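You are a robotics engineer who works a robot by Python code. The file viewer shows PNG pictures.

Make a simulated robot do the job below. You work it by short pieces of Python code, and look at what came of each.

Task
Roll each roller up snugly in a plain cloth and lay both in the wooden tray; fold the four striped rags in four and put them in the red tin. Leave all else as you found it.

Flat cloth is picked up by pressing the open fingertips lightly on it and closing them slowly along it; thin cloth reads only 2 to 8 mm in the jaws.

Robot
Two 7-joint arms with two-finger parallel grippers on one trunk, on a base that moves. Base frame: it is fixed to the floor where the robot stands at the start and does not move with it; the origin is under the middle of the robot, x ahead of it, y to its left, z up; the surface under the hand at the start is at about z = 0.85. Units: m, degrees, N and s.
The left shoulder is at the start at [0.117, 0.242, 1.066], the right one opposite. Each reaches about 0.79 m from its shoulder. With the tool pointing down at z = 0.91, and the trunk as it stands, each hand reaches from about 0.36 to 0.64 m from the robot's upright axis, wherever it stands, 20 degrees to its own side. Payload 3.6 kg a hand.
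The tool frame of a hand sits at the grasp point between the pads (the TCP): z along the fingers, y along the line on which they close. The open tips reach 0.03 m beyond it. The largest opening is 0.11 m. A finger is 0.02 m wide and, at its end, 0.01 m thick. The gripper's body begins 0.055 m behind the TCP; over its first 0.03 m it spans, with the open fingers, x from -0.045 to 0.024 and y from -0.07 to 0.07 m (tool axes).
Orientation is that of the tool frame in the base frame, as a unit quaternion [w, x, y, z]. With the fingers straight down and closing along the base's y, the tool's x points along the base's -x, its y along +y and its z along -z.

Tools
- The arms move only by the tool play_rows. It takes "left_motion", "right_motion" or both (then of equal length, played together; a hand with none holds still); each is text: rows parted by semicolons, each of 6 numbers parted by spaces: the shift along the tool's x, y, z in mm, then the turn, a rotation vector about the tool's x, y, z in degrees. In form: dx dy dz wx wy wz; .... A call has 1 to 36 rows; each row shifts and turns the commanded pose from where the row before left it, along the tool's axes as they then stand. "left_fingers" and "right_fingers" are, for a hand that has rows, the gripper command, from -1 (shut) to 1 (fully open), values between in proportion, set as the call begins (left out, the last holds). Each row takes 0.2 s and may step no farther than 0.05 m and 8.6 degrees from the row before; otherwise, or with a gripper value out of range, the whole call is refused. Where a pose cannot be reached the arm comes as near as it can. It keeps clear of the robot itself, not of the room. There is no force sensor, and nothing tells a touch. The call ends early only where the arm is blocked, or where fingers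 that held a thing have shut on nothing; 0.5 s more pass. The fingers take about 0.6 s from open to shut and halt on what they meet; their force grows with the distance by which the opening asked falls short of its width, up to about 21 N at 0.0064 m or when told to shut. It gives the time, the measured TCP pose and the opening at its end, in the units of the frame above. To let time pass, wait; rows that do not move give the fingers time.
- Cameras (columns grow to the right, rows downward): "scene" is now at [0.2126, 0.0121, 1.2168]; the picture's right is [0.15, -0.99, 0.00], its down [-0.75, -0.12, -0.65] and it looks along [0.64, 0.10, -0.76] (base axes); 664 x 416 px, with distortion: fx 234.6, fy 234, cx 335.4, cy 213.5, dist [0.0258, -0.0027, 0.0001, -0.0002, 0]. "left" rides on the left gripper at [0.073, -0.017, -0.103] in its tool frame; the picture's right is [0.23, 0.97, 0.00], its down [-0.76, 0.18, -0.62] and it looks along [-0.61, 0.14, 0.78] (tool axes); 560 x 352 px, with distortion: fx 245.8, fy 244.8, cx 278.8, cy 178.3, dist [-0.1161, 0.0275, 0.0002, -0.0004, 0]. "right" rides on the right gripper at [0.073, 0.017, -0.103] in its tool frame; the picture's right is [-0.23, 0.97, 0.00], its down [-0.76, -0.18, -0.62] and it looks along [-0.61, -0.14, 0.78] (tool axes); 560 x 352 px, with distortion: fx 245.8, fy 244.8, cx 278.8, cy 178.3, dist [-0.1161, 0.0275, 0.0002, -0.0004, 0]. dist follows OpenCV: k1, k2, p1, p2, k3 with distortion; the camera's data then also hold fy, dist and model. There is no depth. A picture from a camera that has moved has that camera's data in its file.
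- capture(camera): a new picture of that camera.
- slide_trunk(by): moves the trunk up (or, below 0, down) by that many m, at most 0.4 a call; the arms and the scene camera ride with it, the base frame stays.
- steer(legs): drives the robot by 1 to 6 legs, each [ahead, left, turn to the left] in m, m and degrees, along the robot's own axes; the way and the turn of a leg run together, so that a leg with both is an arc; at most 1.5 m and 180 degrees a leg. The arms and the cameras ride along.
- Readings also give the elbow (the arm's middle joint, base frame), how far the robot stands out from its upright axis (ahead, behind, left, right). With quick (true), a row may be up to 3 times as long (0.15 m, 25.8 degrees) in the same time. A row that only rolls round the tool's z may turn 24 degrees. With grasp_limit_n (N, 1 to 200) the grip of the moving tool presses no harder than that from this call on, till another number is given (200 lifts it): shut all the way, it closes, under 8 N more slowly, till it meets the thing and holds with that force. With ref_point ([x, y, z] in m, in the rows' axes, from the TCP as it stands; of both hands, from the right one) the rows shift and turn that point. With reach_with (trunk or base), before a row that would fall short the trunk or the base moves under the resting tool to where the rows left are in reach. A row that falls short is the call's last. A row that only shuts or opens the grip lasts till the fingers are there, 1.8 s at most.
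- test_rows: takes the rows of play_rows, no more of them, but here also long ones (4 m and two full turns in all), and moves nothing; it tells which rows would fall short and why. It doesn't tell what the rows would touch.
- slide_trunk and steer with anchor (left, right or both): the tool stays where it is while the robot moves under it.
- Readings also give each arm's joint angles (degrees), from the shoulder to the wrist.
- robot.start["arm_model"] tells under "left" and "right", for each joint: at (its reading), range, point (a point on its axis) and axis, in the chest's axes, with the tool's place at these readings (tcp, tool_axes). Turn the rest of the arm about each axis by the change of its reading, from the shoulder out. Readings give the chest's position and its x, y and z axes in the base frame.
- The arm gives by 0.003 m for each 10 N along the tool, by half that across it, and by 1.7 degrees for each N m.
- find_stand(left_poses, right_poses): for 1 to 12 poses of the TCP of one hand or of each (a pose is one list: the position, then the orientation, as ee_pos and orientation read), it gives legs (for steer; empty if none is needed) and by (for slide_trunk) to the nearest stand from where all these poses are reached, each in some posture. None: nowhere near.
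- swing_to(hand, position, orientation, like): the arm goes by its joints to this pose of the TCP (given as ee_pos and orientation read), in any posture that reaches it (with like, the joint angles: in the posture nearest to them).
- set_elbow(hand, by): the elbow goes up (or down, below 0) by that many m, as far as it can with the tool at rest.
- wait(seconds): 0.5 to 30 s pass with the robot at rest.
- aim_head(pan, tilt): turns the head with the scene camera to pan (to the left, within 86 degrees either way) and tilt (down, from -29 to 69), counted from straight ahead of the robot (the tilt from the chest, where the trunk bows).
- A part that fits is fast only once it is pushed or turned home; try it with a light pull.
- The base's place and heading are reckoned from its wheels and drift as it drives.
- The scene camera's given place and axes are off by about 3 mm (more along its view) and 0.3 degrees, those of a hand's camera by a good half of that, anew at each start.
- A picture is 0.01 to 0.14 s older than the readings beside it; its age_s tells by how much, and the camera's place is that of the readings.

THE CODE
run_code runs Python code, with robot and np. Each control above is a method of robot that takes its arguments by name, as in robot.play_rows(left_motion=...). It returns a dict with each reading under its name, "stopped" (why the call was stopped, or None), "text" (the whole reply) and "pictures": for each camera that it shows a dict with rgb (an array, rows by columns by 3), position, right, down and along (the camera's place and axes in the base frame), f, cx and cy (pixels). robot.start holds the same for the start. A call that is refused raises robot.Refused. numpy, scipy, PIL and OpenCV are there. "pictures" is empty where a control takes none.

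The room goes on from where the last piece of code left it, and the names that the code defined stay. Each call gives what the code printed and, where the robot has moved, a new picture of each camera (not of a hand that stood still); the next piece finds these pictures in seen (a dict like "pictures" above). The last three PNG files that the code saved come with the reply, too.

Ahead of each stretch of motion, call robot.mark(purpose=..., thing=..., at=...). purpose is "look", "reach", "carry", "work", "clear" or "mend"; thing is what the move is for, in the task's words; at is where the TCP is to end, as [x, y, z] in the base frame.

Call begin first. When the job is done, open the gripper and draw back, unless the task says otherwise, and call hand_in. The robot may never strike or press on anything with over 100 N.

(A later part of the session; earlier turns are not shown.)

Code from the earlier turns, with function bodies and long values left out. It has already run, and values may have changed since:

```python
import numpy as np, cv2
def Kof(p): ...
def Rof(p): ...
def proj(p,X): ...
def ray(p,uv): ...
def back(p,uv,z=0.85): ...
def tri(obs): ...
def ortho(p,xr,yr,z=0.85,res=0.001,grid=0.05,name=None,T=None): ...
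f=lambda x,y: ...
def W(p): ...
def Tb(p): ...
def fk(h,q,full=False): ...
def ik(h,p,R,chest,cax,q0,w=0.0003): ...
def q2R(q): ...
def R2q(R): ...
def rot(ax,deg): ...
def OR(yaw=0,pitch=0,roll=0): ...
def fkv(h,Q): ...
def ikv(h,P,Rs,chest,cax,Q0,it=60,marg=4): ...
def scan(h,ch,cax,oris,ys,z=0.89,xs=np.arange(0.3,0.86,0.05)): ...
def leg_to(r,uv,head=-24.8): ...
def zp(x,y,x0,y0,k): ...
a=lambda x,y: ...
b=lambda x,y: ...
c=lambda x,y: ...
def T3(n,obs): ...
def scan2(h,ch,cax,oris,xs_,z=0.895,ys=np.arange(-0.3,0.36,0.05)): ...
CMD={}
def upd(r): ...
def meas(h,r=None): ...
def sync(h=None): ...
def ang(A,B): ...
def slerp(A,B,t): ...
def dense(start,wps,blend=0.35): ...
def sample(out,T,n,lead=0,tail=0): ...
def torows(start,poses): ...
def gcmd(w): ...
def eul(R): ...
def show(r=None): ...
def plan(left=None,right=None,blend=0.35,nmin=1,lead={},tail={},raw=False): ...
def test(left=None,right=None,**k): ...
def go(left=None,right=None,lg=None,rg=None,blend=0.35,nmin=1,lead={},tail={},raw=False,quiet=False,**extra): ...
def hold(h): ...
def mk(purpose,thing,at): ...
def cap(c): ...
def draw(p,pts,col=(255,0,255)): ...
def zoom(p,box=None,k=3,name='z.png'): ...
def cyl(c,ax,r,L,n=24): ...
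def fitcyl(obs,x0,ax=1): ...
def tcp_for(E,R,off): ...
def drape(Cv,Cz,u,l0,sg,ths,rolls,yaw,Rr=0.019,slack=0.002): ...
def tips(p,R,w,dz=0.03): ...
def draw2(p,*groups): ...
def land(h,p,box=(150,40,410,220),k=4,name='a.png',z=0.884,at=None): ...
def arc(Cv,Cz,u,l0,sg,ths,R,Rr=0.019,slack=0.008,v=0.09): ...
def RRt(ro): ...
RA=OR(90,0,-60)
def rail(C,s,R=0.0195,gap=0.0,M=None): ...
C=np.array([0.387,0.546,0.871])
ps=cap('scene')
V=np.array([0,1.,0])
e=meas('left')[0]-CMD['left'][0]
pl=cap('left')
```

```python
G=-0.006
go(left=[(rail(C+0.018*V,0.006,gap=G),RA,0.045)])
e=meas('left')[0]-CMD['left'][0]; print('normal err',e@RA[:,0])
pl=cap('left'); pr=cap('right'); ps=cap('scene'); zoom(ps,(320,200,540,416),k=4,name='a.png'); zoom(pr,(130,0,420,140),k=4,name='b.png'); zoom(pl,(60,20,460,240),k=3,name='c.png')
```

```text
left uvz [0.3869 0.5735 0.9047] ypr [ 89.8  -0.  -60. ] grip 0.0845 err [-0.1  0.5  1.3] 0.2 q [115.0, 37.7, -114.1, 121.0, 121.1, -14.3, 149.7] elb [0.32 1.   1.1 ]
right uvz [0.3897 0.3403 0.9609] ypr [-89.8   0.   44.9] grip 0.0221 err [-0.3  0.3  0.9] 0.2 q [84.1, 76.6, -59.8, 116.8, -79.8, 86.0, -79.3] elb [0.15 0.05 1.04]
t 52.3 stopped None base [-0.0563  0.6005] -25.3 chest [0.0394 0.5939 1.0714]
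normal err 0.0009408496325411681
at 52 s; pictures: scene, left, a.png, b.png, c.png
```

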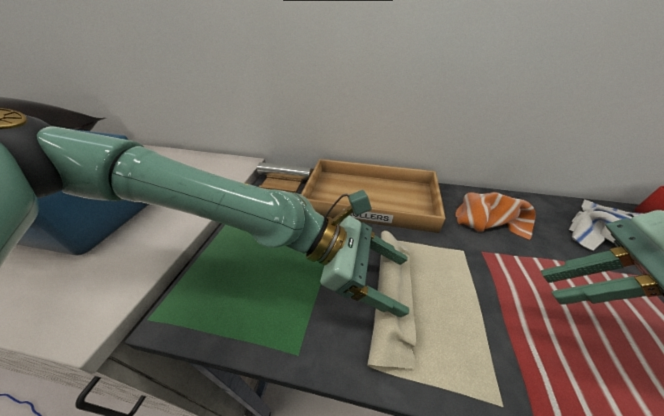

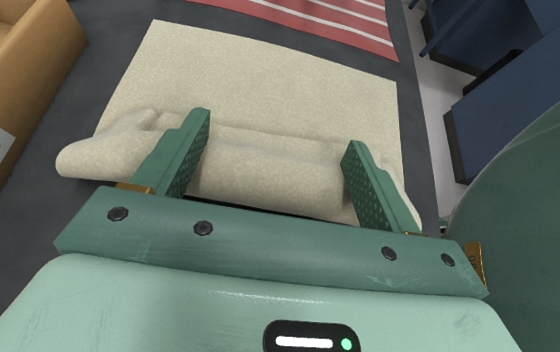

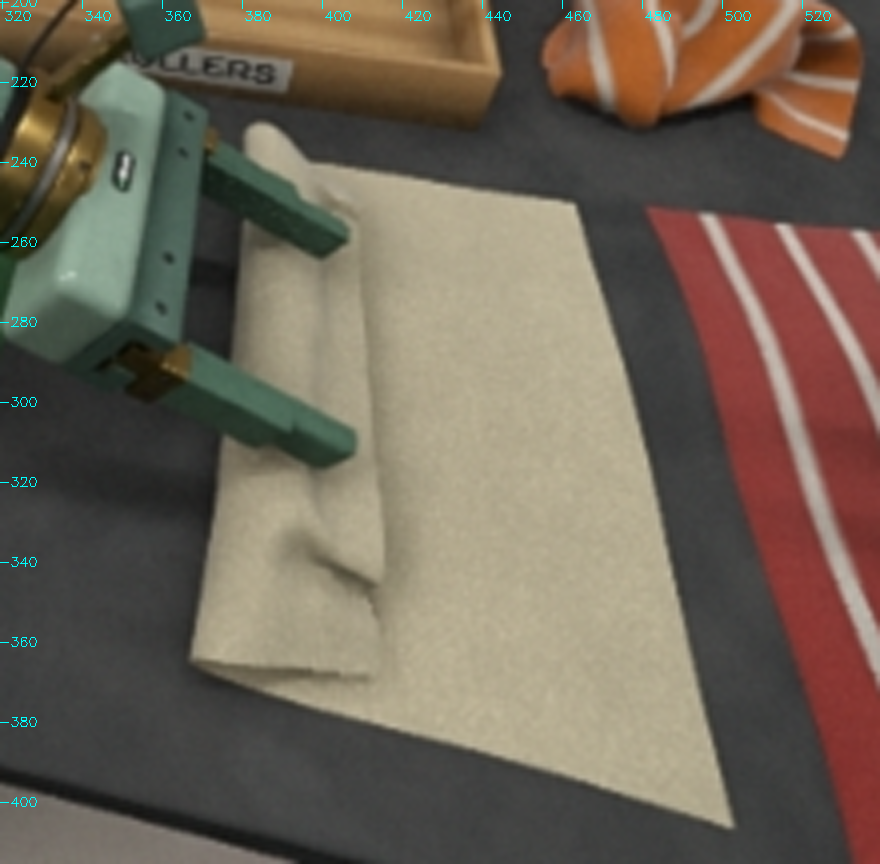

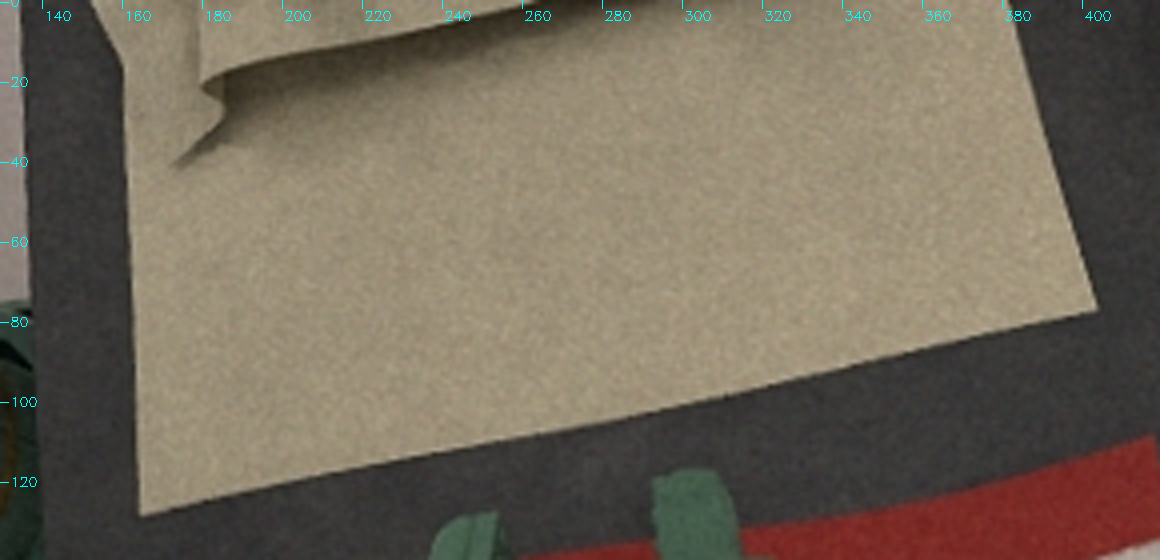

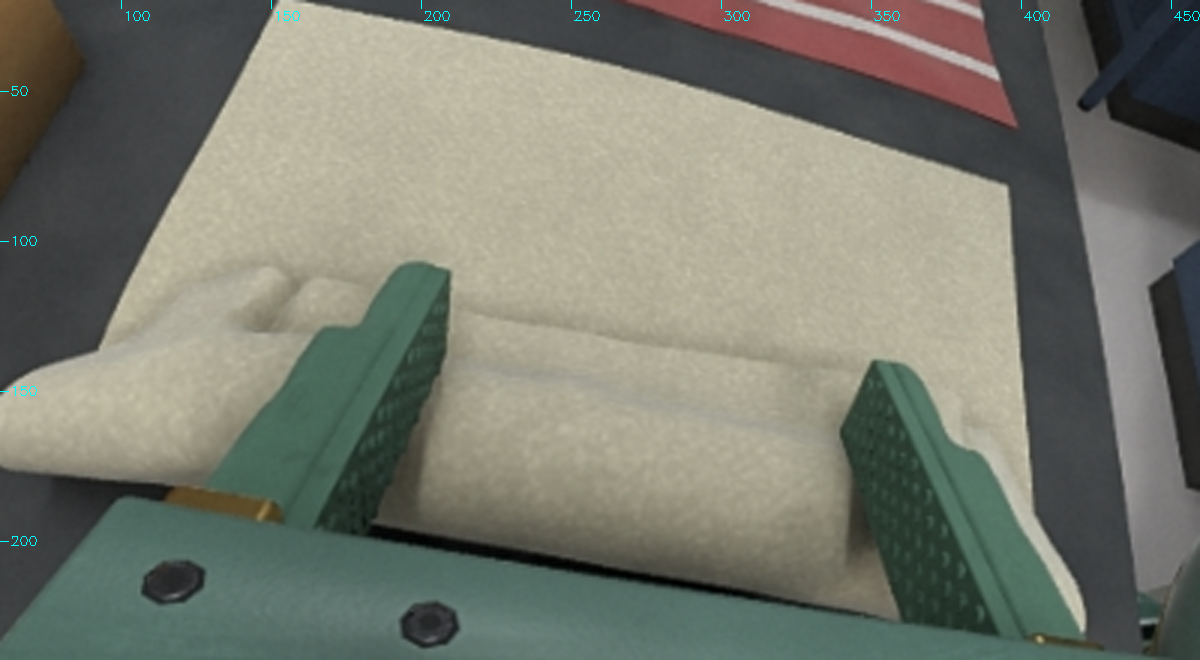

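```python
G=-0.0065
go(left=[(rail(C-0.028*V,0.052,gap=G),RA,0.05)])
e=meas('left')[0]-CMD['left'][0]; print('normal err',e@RA[:,0])
pl=cap('left'); pr=cap('right'); ps=cap('scene'); zoom(ps,(320,200,540,416),k=4,name='a.png'); zoom(pr,(130,0,420,140),k=4,name='b.png'); zoom(pl,(60,20,460,240),k=3,name='c.png')
```

```text
left uvz [0.3874 0.487  0.883 ] ypr [ 89.2   0.3 -59.8] grip 0.0845 err [ 0.4 -0.4  3.1] 0.9 q [120.6, 16.3, -123.4, 111.9, 118.1, 2.4, 154.0] elb [0.36 0.9  1.13]
right uvz [0.3891 0.3401 0.961 ] ypr [-89.8   0.   44.9] grip 0.0221 err [-0.9  0.1  1. ] 0.2 q [84.0, 76.6, -59.8, 116.8, -79.8, 86.0, -79.3] elb [0.15 0.05 1.04]
t 54.5 stopped None base [-0.0562  0.6004] -25.3 chest [0.039  0.5935 1.0717]
normal err 0.002877334426475453
at 54 s; pictures: scene, left, a.png, b.png, c.png
```

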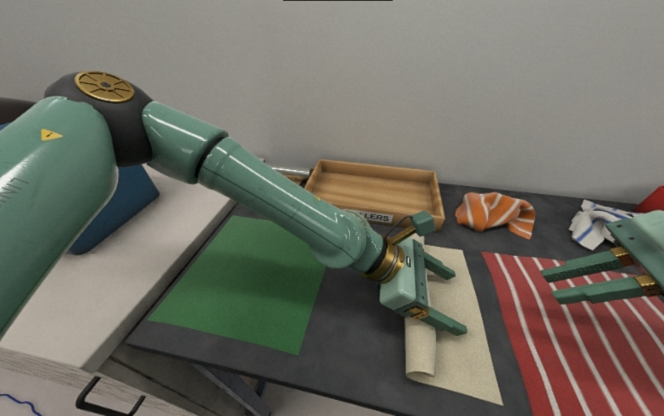

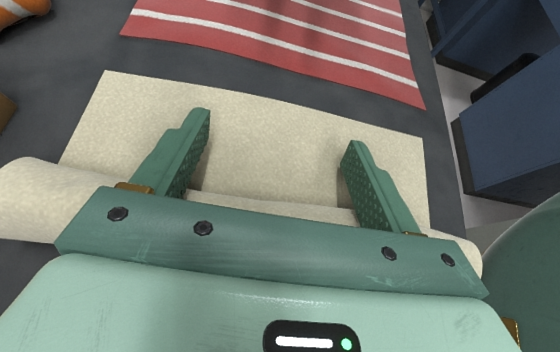

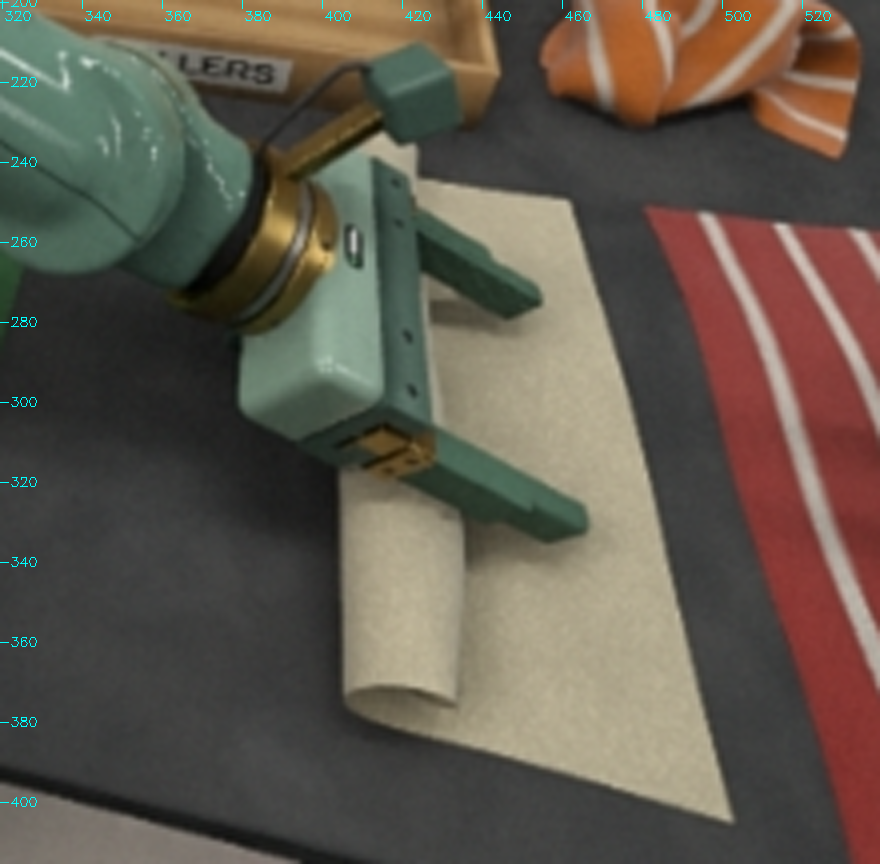

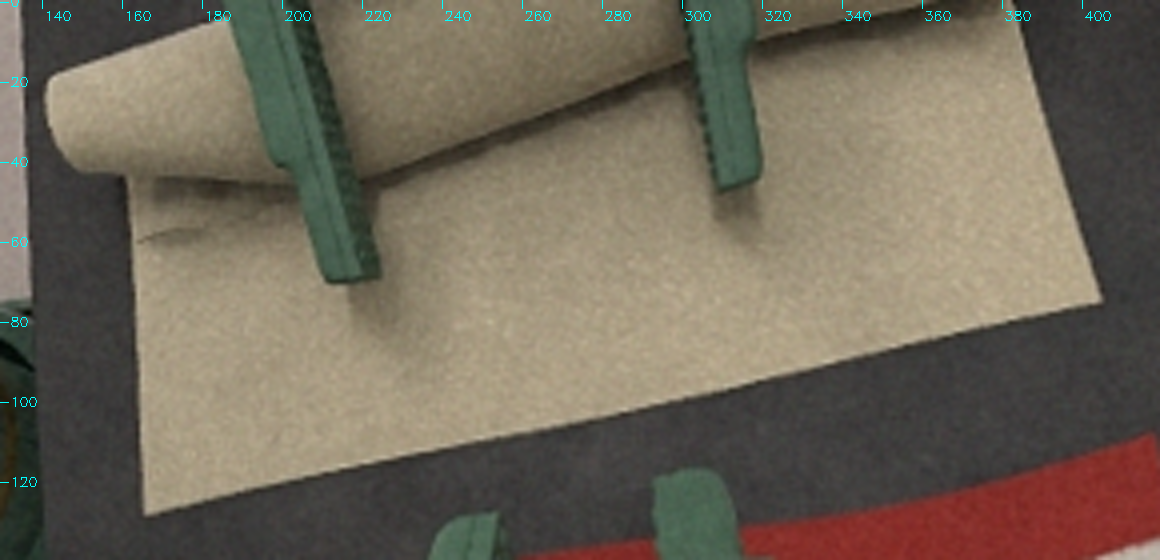

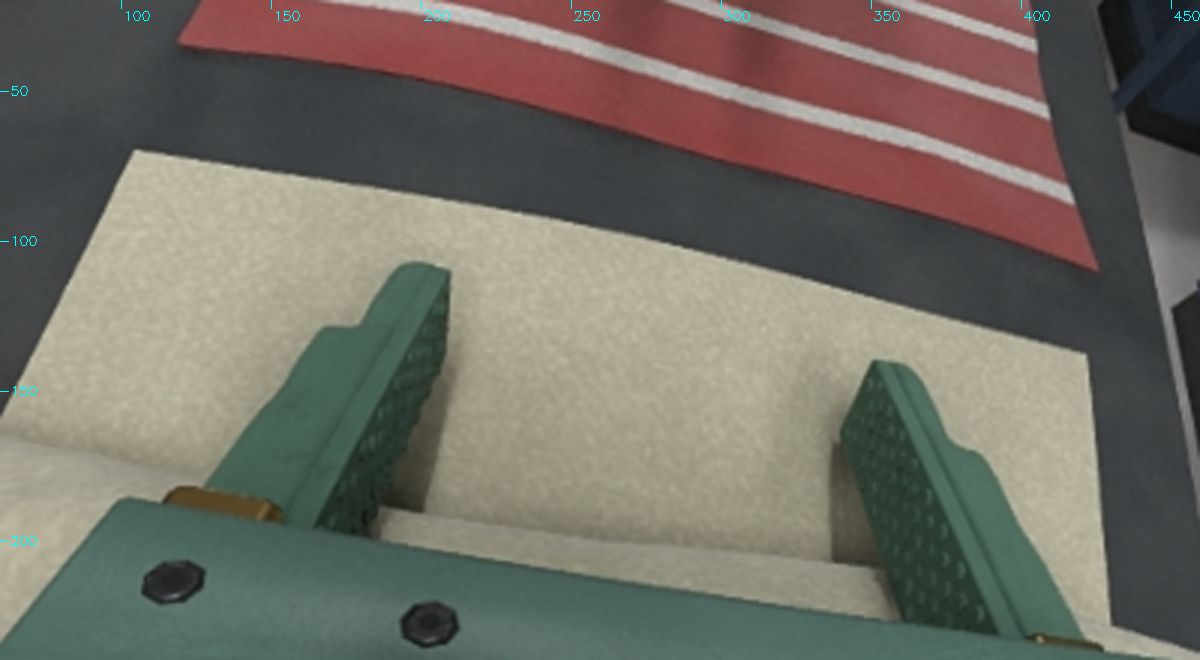

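```python
C1=C-0.028*V
go(left=[(rail(C1,0.050,gap=0.008),RA,0.08),(rail(C1,0.004,gap=0.008),RA,0.12)])
pl=cap('left'); pr=cap('right'); ps=cap('scene'); zoom(ps,(320,200,540,416),k=4,name='a.png'); zoom(pr,(130,0,420,140),k=4,name='b.png'); zoom(draw2(pl,cyl(C1+[0,0.003,-0.003],[1,0,0],0.0195,0.15)),(20,20,500,240),k=3,name='c.png')
```

```text
left uvz [0.3872 0.5221 0.9178] ypr [ 89.8  -0.  -60. ] grip 0.0845 err [0.2 0.3 1.3] 0.2 q [121.8, 26.0, -118.4, 117.3, 120.3, -6.1, 155.2] elb [0.34 0.95 1.13]
right uvz [0.3896 0.3398 0.961 ] ypr [-89.8   0.   44.9] grip 0.0221 err [-0.4 -0.2  1. ] 0.2 q [84.0, 76.7, -59.8, 116.7, -79.7, 86.0, -79.4] elb [0.15 0.05 1.04]
t 55.5 stopped None base [-0.0563  0.6005] -25.3 chest [0.0396 0.5937 1.0714]
at 57 s; pictures: scene, left, a.png, b.png, c.png
```

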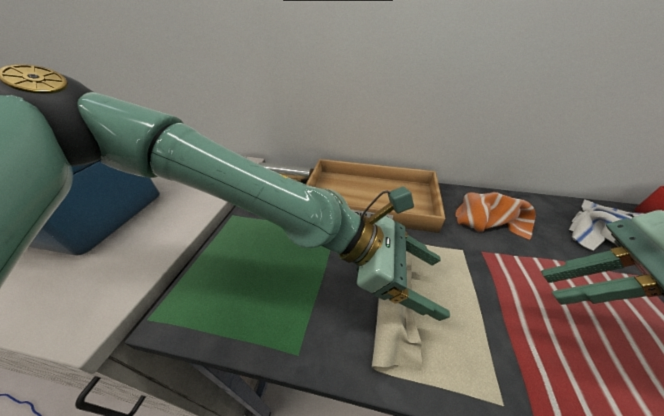

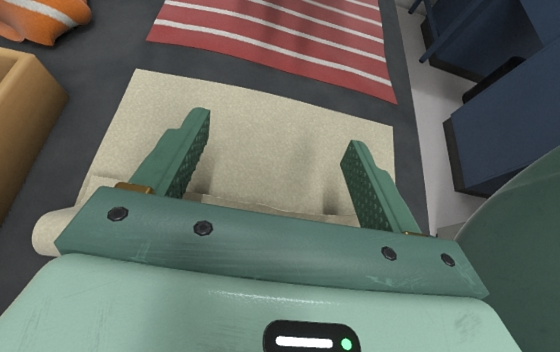

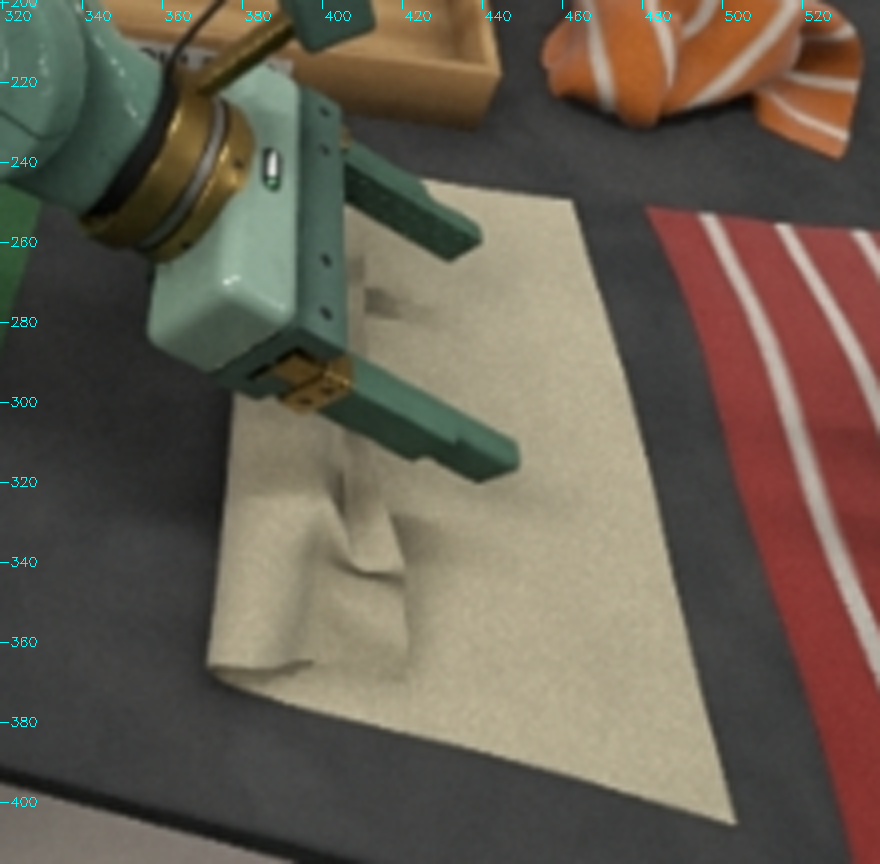

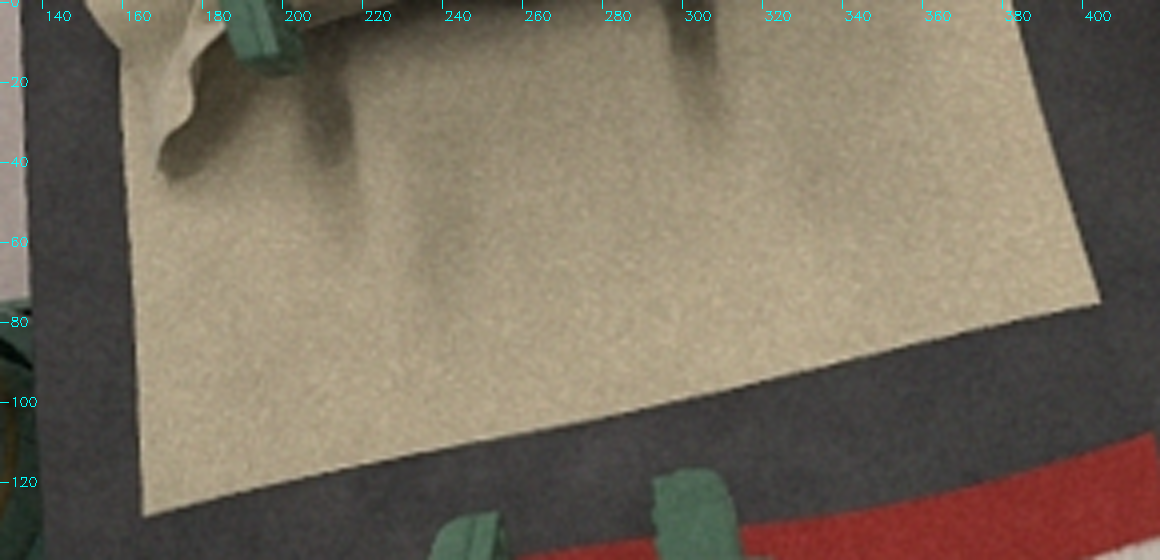

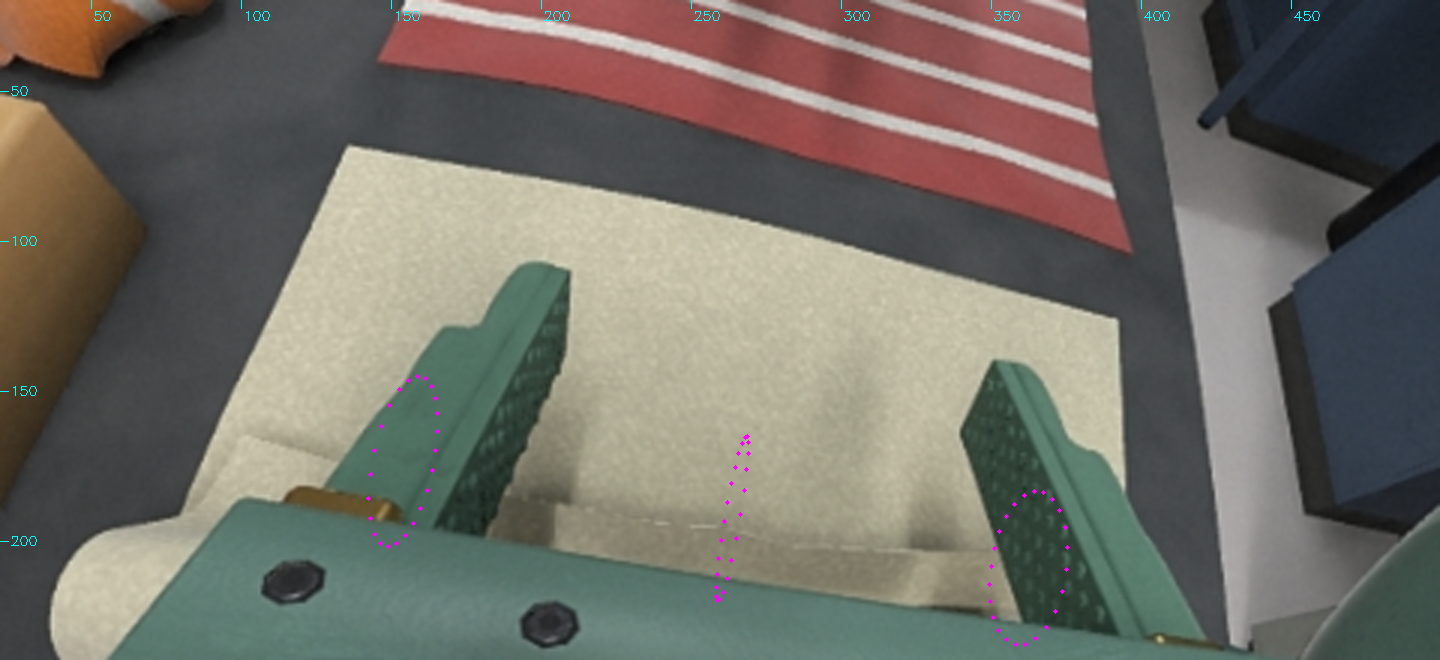

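```python
mk('work','roll of cream cloth',rail(C,0.02))
Ca=C+0.017*V; Cb=C-0.002*V
go(left=[(rail(Ca,0.004,gap=0.012),RA,0.12),(rail(Ca,0.005,gap=-0.006),RA,0.05),(rail(Cb,0.024,gap=-0.006),RA,0.05)],blend=0.1)
e=meas('left')[0]-CMD['left'][0]; print('normal err',e@RA[:,0])
go(left=[(rail(Cb,0.024,gap=-0.002),RA,0.01),(rail(Cb,0.022,gap=0.008),RA,0.05),(rail(Cb,0.002,gap=0.008),RA,0.08)],blend=0.2)
pl=cap('left'); ps=cap('scene'); zoom(ps,(320,200,540,416),k=4,name='a.png'); zoom(draw2(pl,cyl(Cb+[0,0.003,-0.003],[1,0,0],0.0195,0.15)),(20,20,500,240),k=3,name='c.png')
```

```text
left uvz [0.3869 0.5376 0.8967] ypr [ 89.5  -0.1 -60.1] grip 0.0845 err [-0.1  0.1  2.3] 0.5 q [118.9, 28.2, -120.1, 117.7, 127.9, -5.2, 142.5] elb [0.34 0.96 1.12]
right uvz [0.3896 0.3399 0.9612] ypr [-89.8   0.   44.9] grip 0.0221 err [-0.4 -0.1  1.2] 0.2 q [83.9, 76.6, -59.9, 116.6, -79.8, 85.9, -79.5] elb [0.15 0.05 1.04]
t 59.3 stopped None base [-0.0562  0.6004] -25.3 chest [0.0391 0.5937 1.0726]
normal err 0.0019762825248207916
left uvz [0.3871 0.5495 0.9191] ypr [ 89.8  -0.  -60. ] grip 0.0845 err [0.1 0.  1.6] 0.2 q [121.1, 31.6, -118.3, 119.7, 130.1, -9.0, 144.0] elb [0.33 0.97 1.13]
right uvz [0.3896 0.3398 0.9609] ypr [-89.8   0.   44.9] grip 0.0221 err [-0.4 -0.2  0.9] 0.2 q [83.9, 76.6, -59.9, 116.6, -79.8, 85.9, -79.5] elb [0.15 0.05 1.04]
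t 60.7 stopped None base [-0.0562  0.6004] -25.3 chest [0.0391 0.5936 1.0725]
at 61 s; pictures: scene, left, a.png, c.png
```

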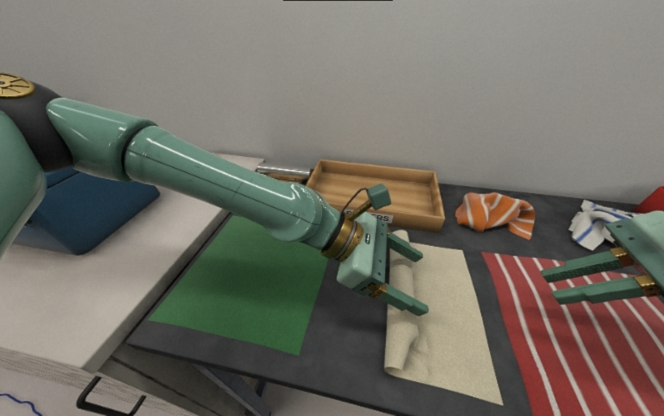

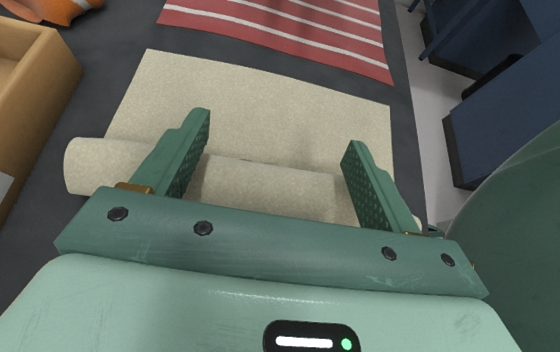

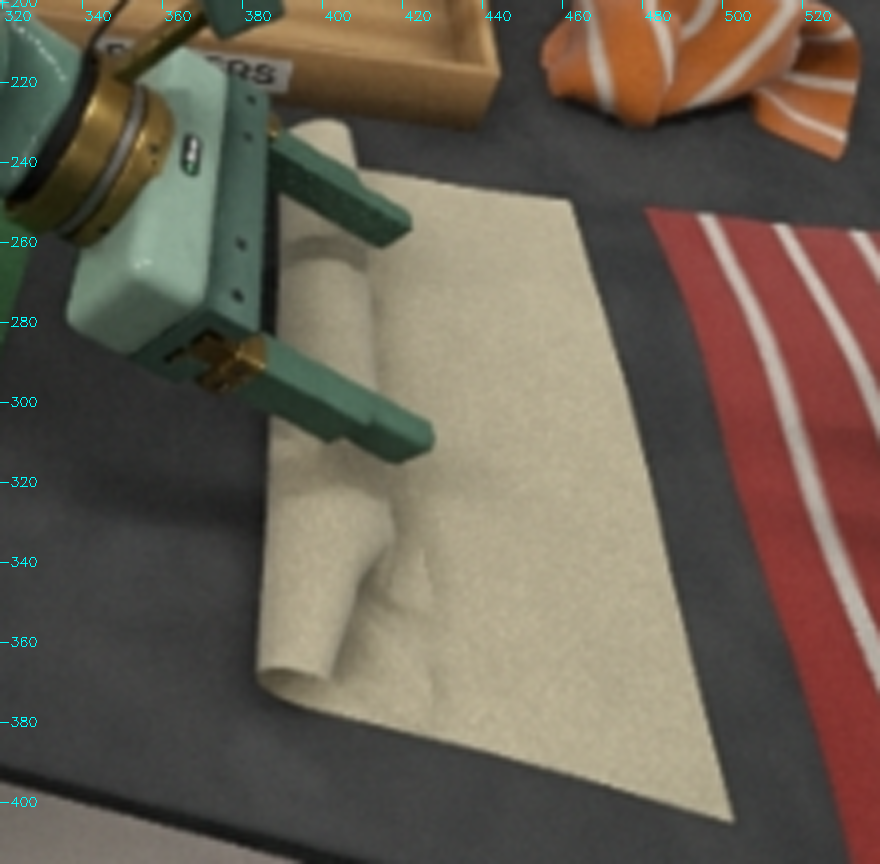

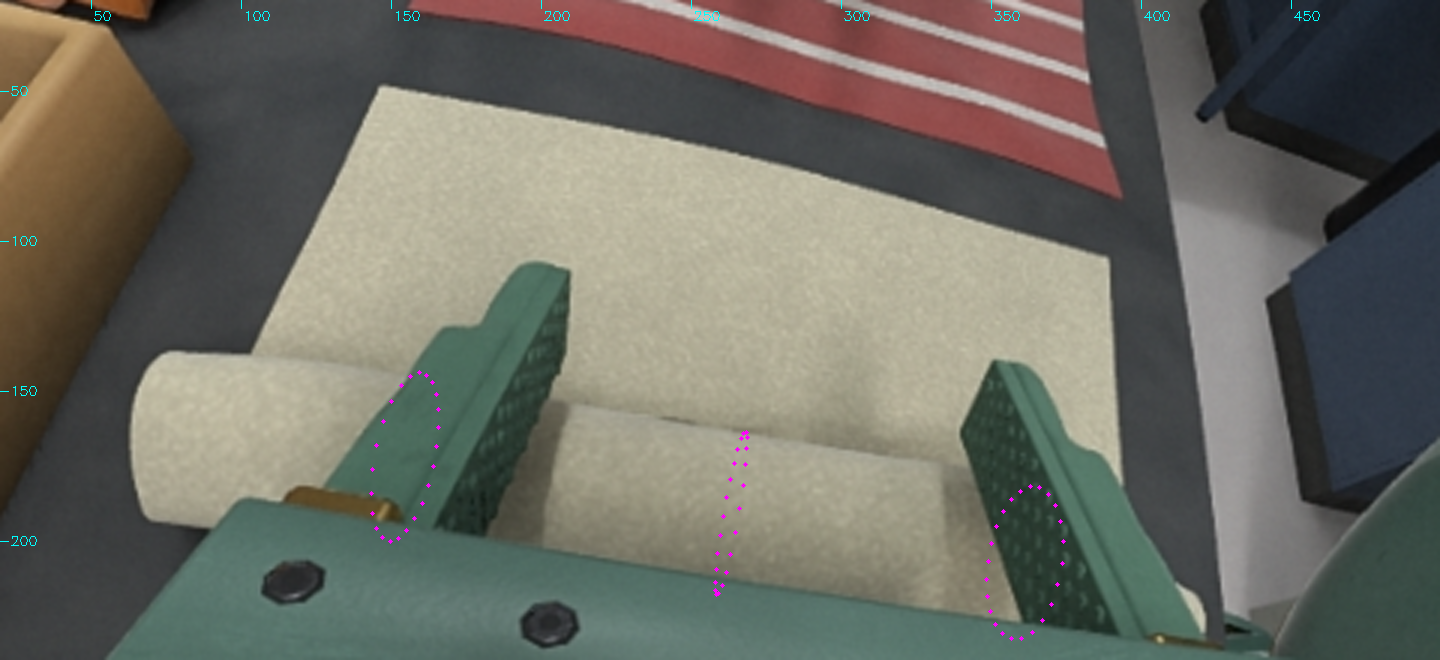

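```python
Cc=Cb-0.053*V
go(left=[(rail(Cb,0.002,gap=-0.006),RA,0.05),(rail(Cc,0.055,gap=-0.005),RA,0.055)],blend=0.05)
e=meas('left')[0]-CMD['left'][0]; print('normal err',e@RA[:,0])
pl=cap('left'); pr=cap('right'); ps=cap('scene'); zoom(ps,(320,200,540,416),k=4,name='a.png'); zoom(pr,(130,0,420,140),k=4,name='b.png')
```

```text
left uvz [0.3872 0.4582 0.8813] ypr [ 89.9  -0.1 -59.9] grip 0.0845 err [0.2 1.1 1.6] 0.2 q [119.6, 11.1, -122.5, 107.9, 129.9, 2.8, 144.8] elb [0.37 0.87 1.13]
right uvz [0.3896 0.3398 0.9609] ypr [-89.8   0.   44.9] grip 0.0221 err [-0.4 -0.2  0.9] 0.2 q [83.9, 76.6, -59.9, 116.7, -79.8, 85.9, -79.4] elb [0.15 0.05 1.04]
t 63.2 stopped None base [-0.0563  0.6005] -25.3 chest [0.0391 0.5936 1.0725]
normal err 0.0008312176419402902
at 63 s; pictures: scene, left, a.png, b.png
```

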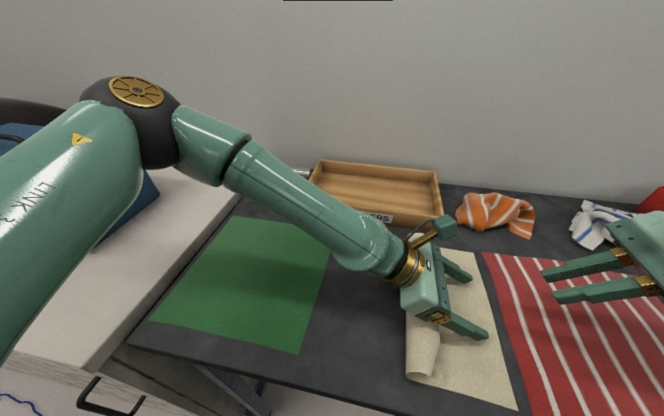

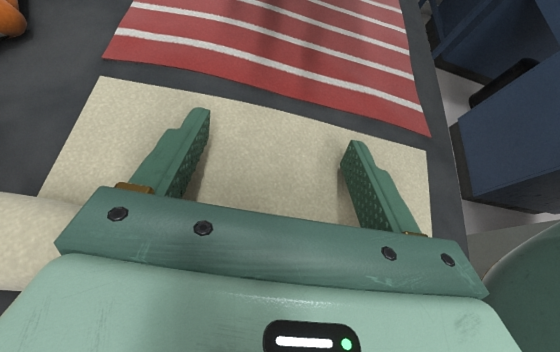

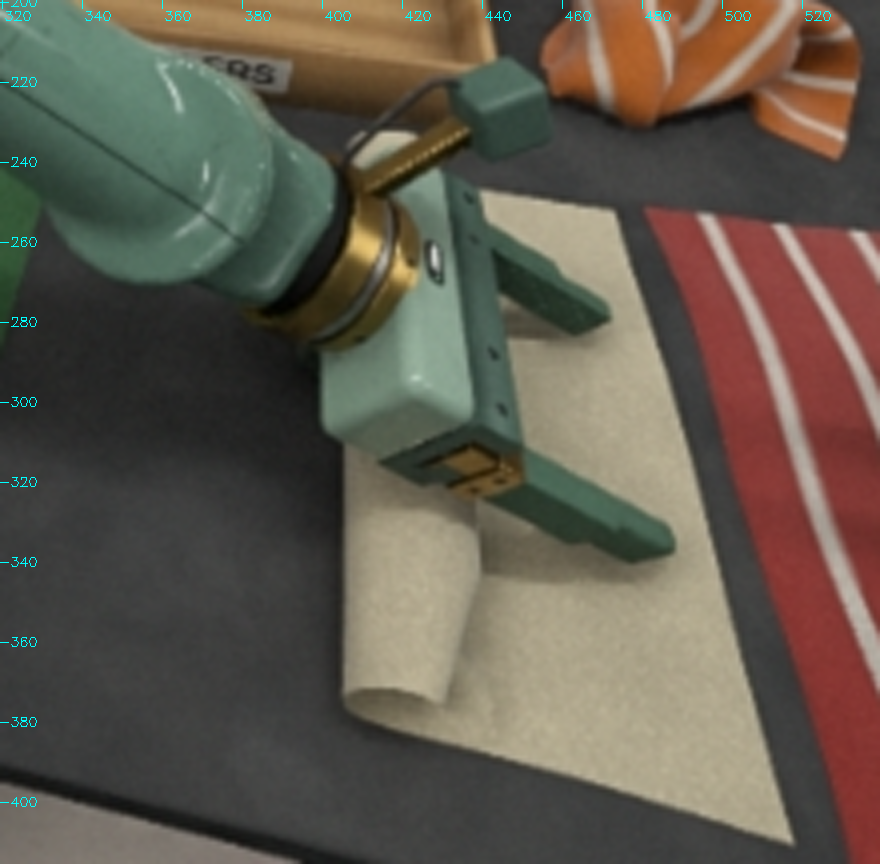

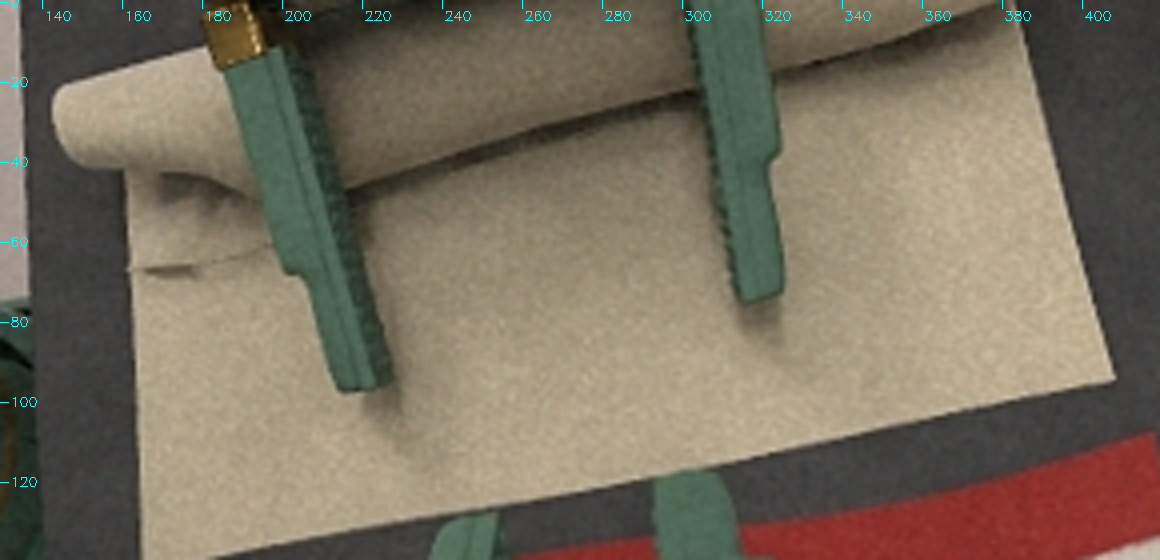

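```python
mk('mend','roll of cream cloth',[0.387,0.52,0.89])
p0=CMD['left'][0].copy()
RB=OR(-90,0,60)
Lw=[(p0+[0,0.003,0.008],RA,0.025),(p0+[0,0.018,0.010],RA,0.02),(p0+[0,0.03,0.05],RA,0.1),([0.387,0.70,0.95],RA,0.22)]
Rw=[([0.387,0.50,0.945],RB,0.2)]
test(right=Rw+[(rail([0.387,0.53,0.873],0.055,M=RB),RB),(rail([0.387,0.41,0.873],0.0,M=RB),RB)])
go(left=Lw,right=Rw,rg=0.085,lead={'right':9})
pl=cap('left'); pr=cap('right'); ps=cap('scene'); zoom(ps,(320,200,540,416),k=4,name='a.png'); zoom(draw2(pr,cyl([0.387,0.53,0.873],[1,0,0],0.0195,0.15)),(60,0,520,240),k=3,name='b.png')
```

```text
10 rows: every row is in reach
left uvz [0.3868 0.7004 0.9516] ypr [ 89.9  -0.1 -60. ] grip 0.0845 err [-0.2  0.4  1.6] 0.1 q [115.1, 63.8, -104.9, 125.4, 146.5, -40.5, 134.5] elb [0.22 1.1  1.09]
right uvz [0.3869 0.5006 0.9461] ypr [-90.   -0.2  60.1] grip 0.0854 err [-0.1  0.6  1.1] 0.2 q [78.4, 58.0, -62.8, 124.4, -81.7, 57.4, -53.7] elb [0.23 0.1  0.99]
t 66.6 stopped None base [-0.0562  0.6004] -25.3 chest [0.0399 0.5943 1.0709]
at 67 s; pictures: scene, right, left, a.png, b.png
```

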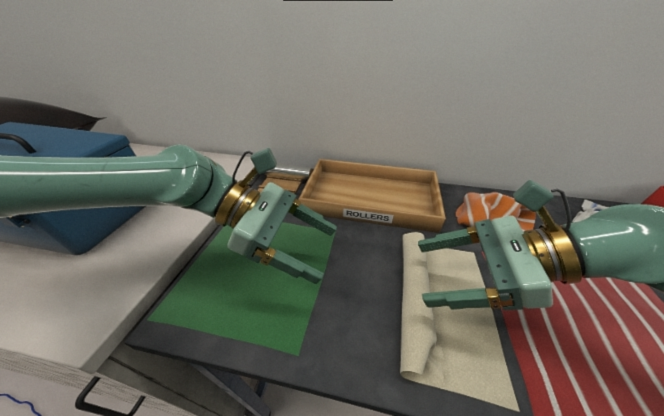

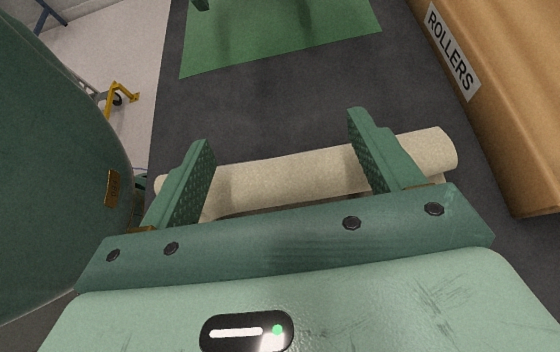

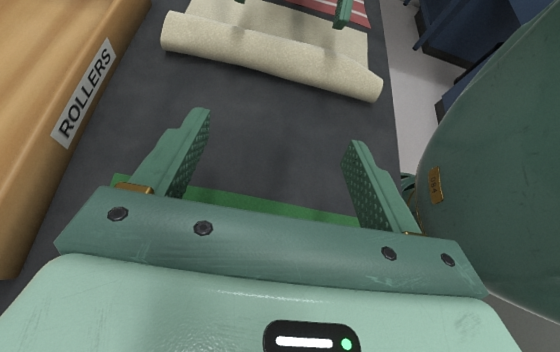

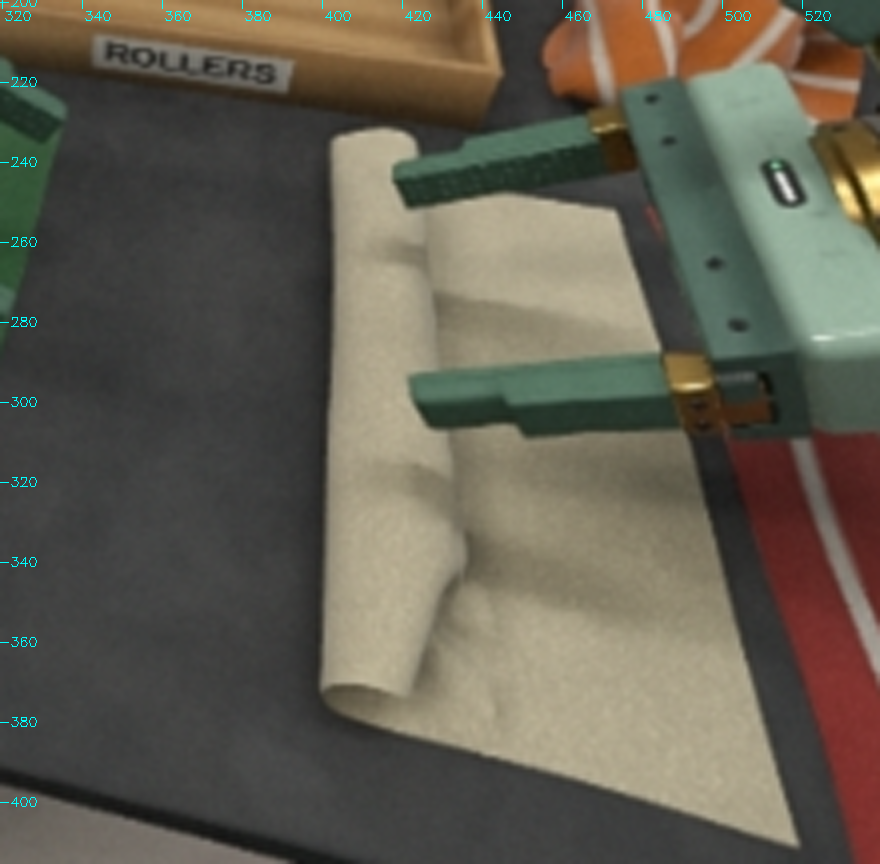

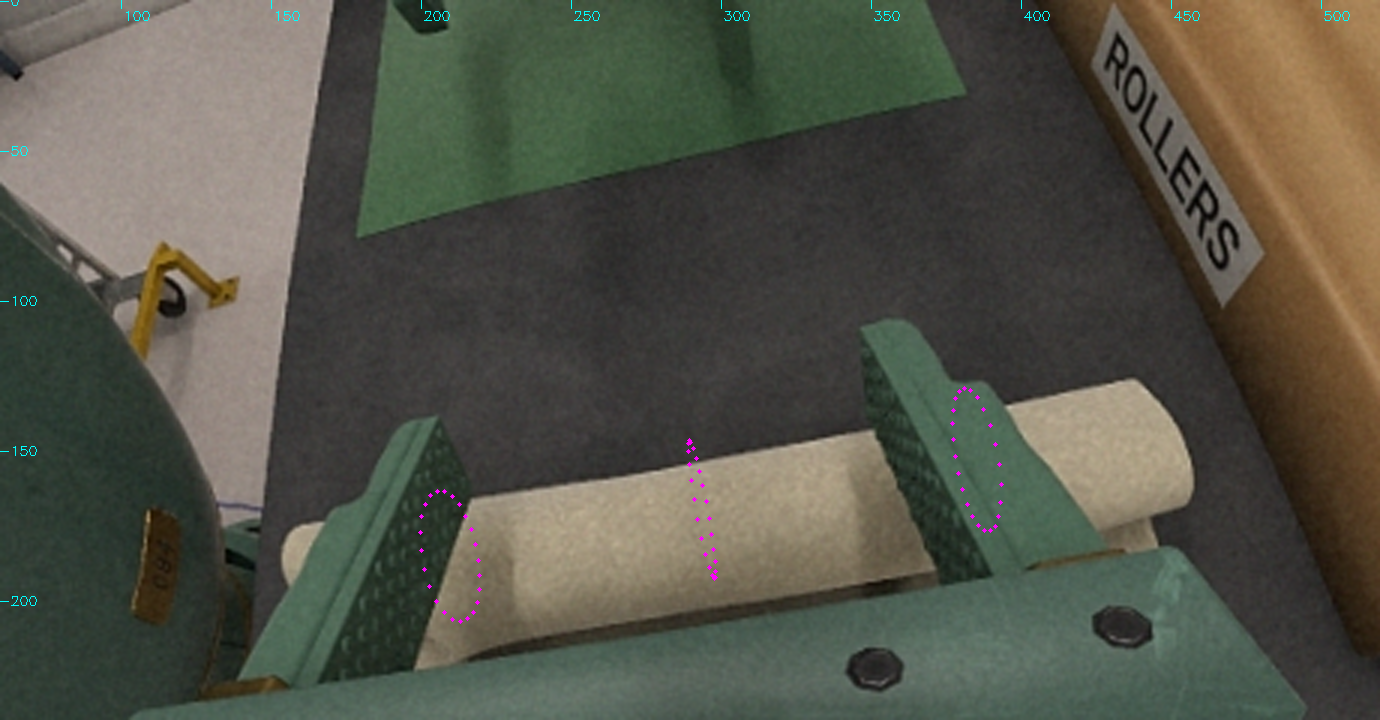

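```python
C=np.array([0.387,0.523,0.873])
mk('work','roll of cream cloth',rail(C-0.05*V,0.003,M=RB))
go(right=[(rail(C,0.052,gap=0.012,M=RB),RB,0.12),(rail(C,0.053,gap=-0.003,M=RB),RB,0.035)],blend=0.2)
e=meas('right')[0]-CMD['right'][0]; print('normal err',e@RB[:,0])
pl=cap('left'); ps=cap('scene'); zoom(ps,(320,200,540,416),k=4,name='a.png'); zoom(pl,(130,0,420,140),k=4,name='b.png')
```

```text
left uvz [0.3869 0.7002 0.9515] ypr [ 89.9  -0.1 -60. ] grip 0.0845 err [-0.1  0.2  1.5] 0.1 q [115.1, 63.8, -104.9, 125.4, 146.5, -40.5, 134.5] elb [0.22 1.1  1.09]
right uvz [0.3868 0.5563 0.8854] ypr [-90.1  -0.2  60. ] grip 0.0854 err [-0.2  0.1  1. ] 0.2 q [74.2, 48.3, -69.9, 121.7, -93.7, 49.6, -46.4] elb [0.25 0.14 0.96]
t 68.1 stopped None base [-0.0562  0.6004] -25.3 chest [0.0398 0.594  1.0709]
normal err 0.0008712570484361445
at 68 s; pictures: scene, right, a.png, b.png
```

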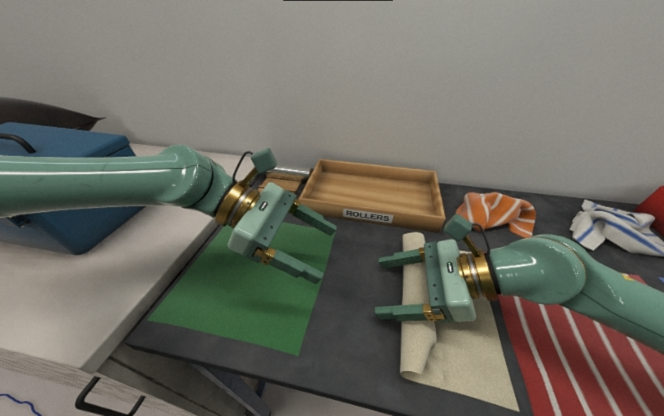

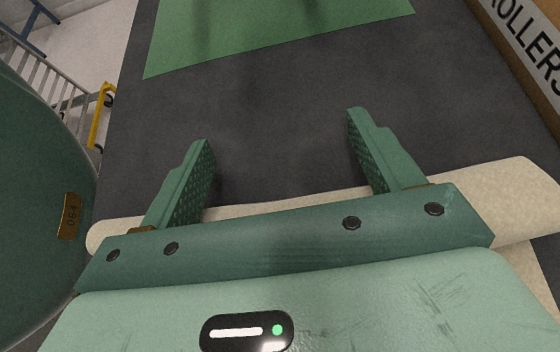

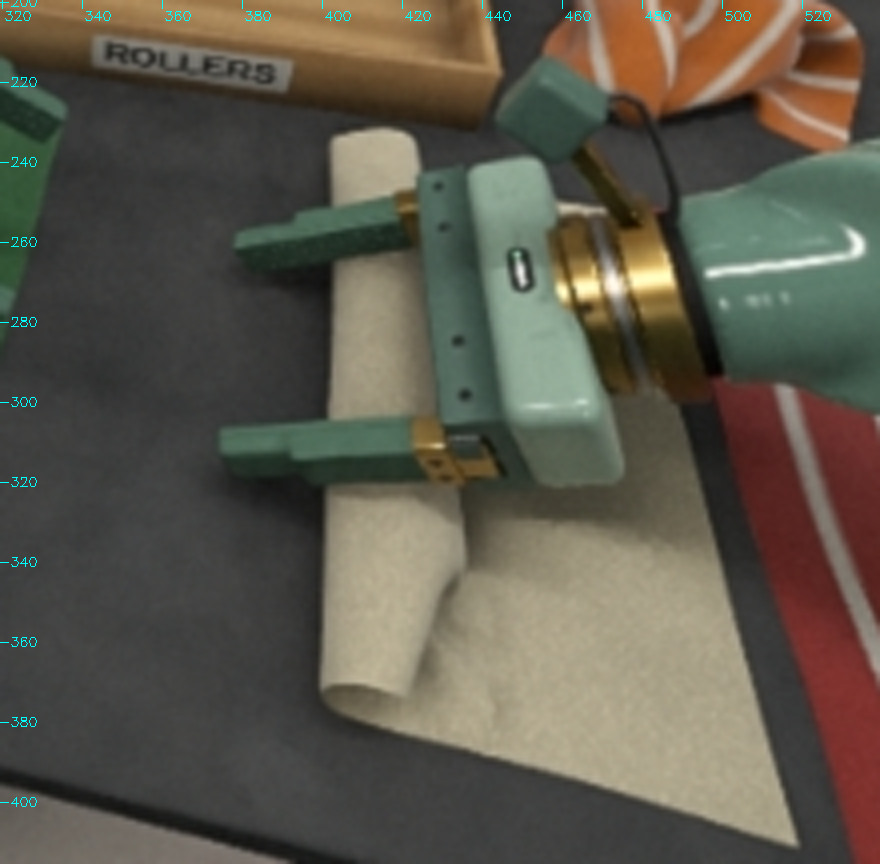

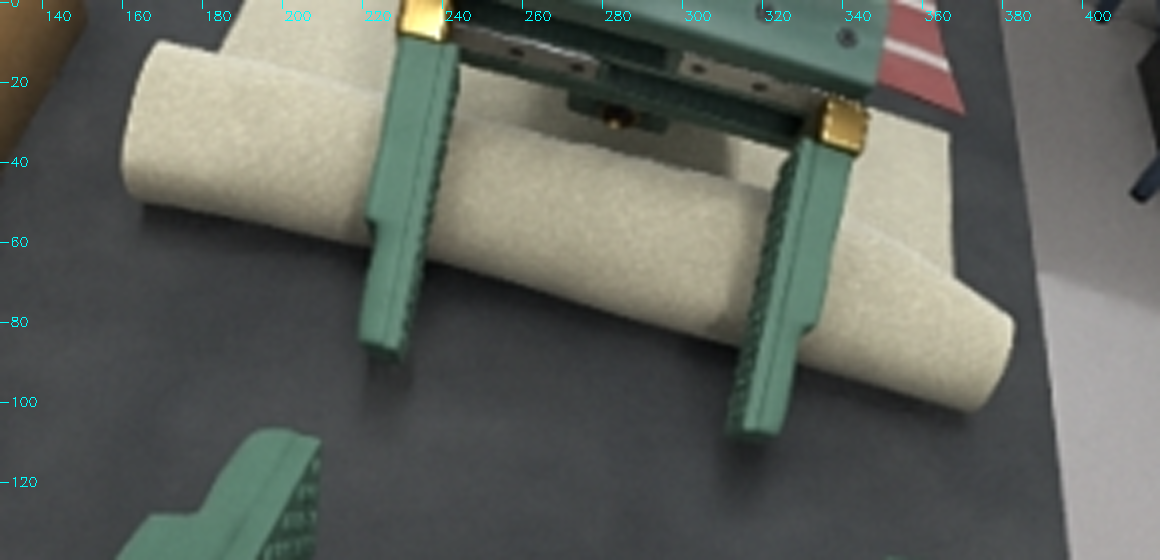

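```python
go(right=[(rail(C,0.052,gap=-0.007,M=RB),RB,0.03)])
e=meas('right')[0]-CMD['right'][0]; print('normal err',e@RB[:,0])
```

```text
left uvz [0.3864 0.7006 0.9517] ypr [ 89.9  -0.1 -60. ] grip 0.0845 err [-0.6  0.6  1.7] 0.1 q [115.1, 63.8, -104.9, 125.4, 146.5, -40.5, 134.5] elb [0.22 1.1  1.09]
right uvz [0.3865 0.5542 0.8844] ypr [-90.1  -0.2  60. ] grip 0.0854 err [-0.5  0.9  2.9] 0.2 q [74.0, 48.7, -69.8, 121.7, -93.4, 49.6, -47.1] elb [0.25 0.13 0.96]
t 68.7 stopped None base [-0.0563  0.6005] -25.3 chest [0.0393 0.5944 1.0711]
normal err 0.002981949538431113
at 69 s; pictures: scene
```

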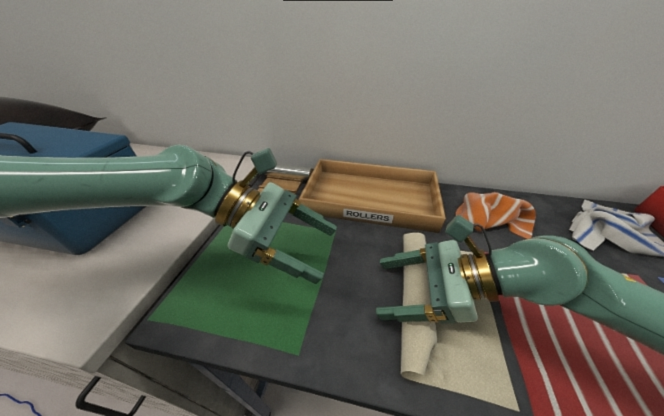

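```python
go(right=[(rail(C-0.045*V,0.007,gap=-0.0062,M=RB),RB,0.05)])
e=meas('right')[0]-CMD['right'][0]; print('normal err',e@RB[:,0])
pr=cap('right'); ps=cap('scene'); zoom(ps,(320,200,540,416),k=4,name='a.png'); zoom(draw2(pr,cyl(C-0.045*V+[0,-0.003,-0.003],[1,0,0],0.0195,0.15)),(20,20,560,260),k=2.5,name='b.png')
```

```text
left uvz [0.3868 0.7002 0.9516] ypr [ 89.9  -0.1 -60. ] grip 0.0845 err [-0.2  0.2  1.6] 0.1 q [115.1, 63.8, -104.9, 125.4, 146.5, -40.5, 134.5] elb [0.22 1.1  1.08]
right uvz [0.3865 0.4703 0.9056] ypr [-89.9  -0.   60.1] grip 0.0854 err [-0.5  0.5  0.9] 0.1 q [71.2, 62.6, -62.4, 122.6, -78.1, 56.5, -64.9] elb [0.2  0.09 0.98]
t 70.8 stopped None base [-0.0562  0.6004] -25.3 chest [0.0397 0.594  1.0709]
normal err 0.0010730095155046654
at 71 s; pictures: scene, right, a.png, b.png
```

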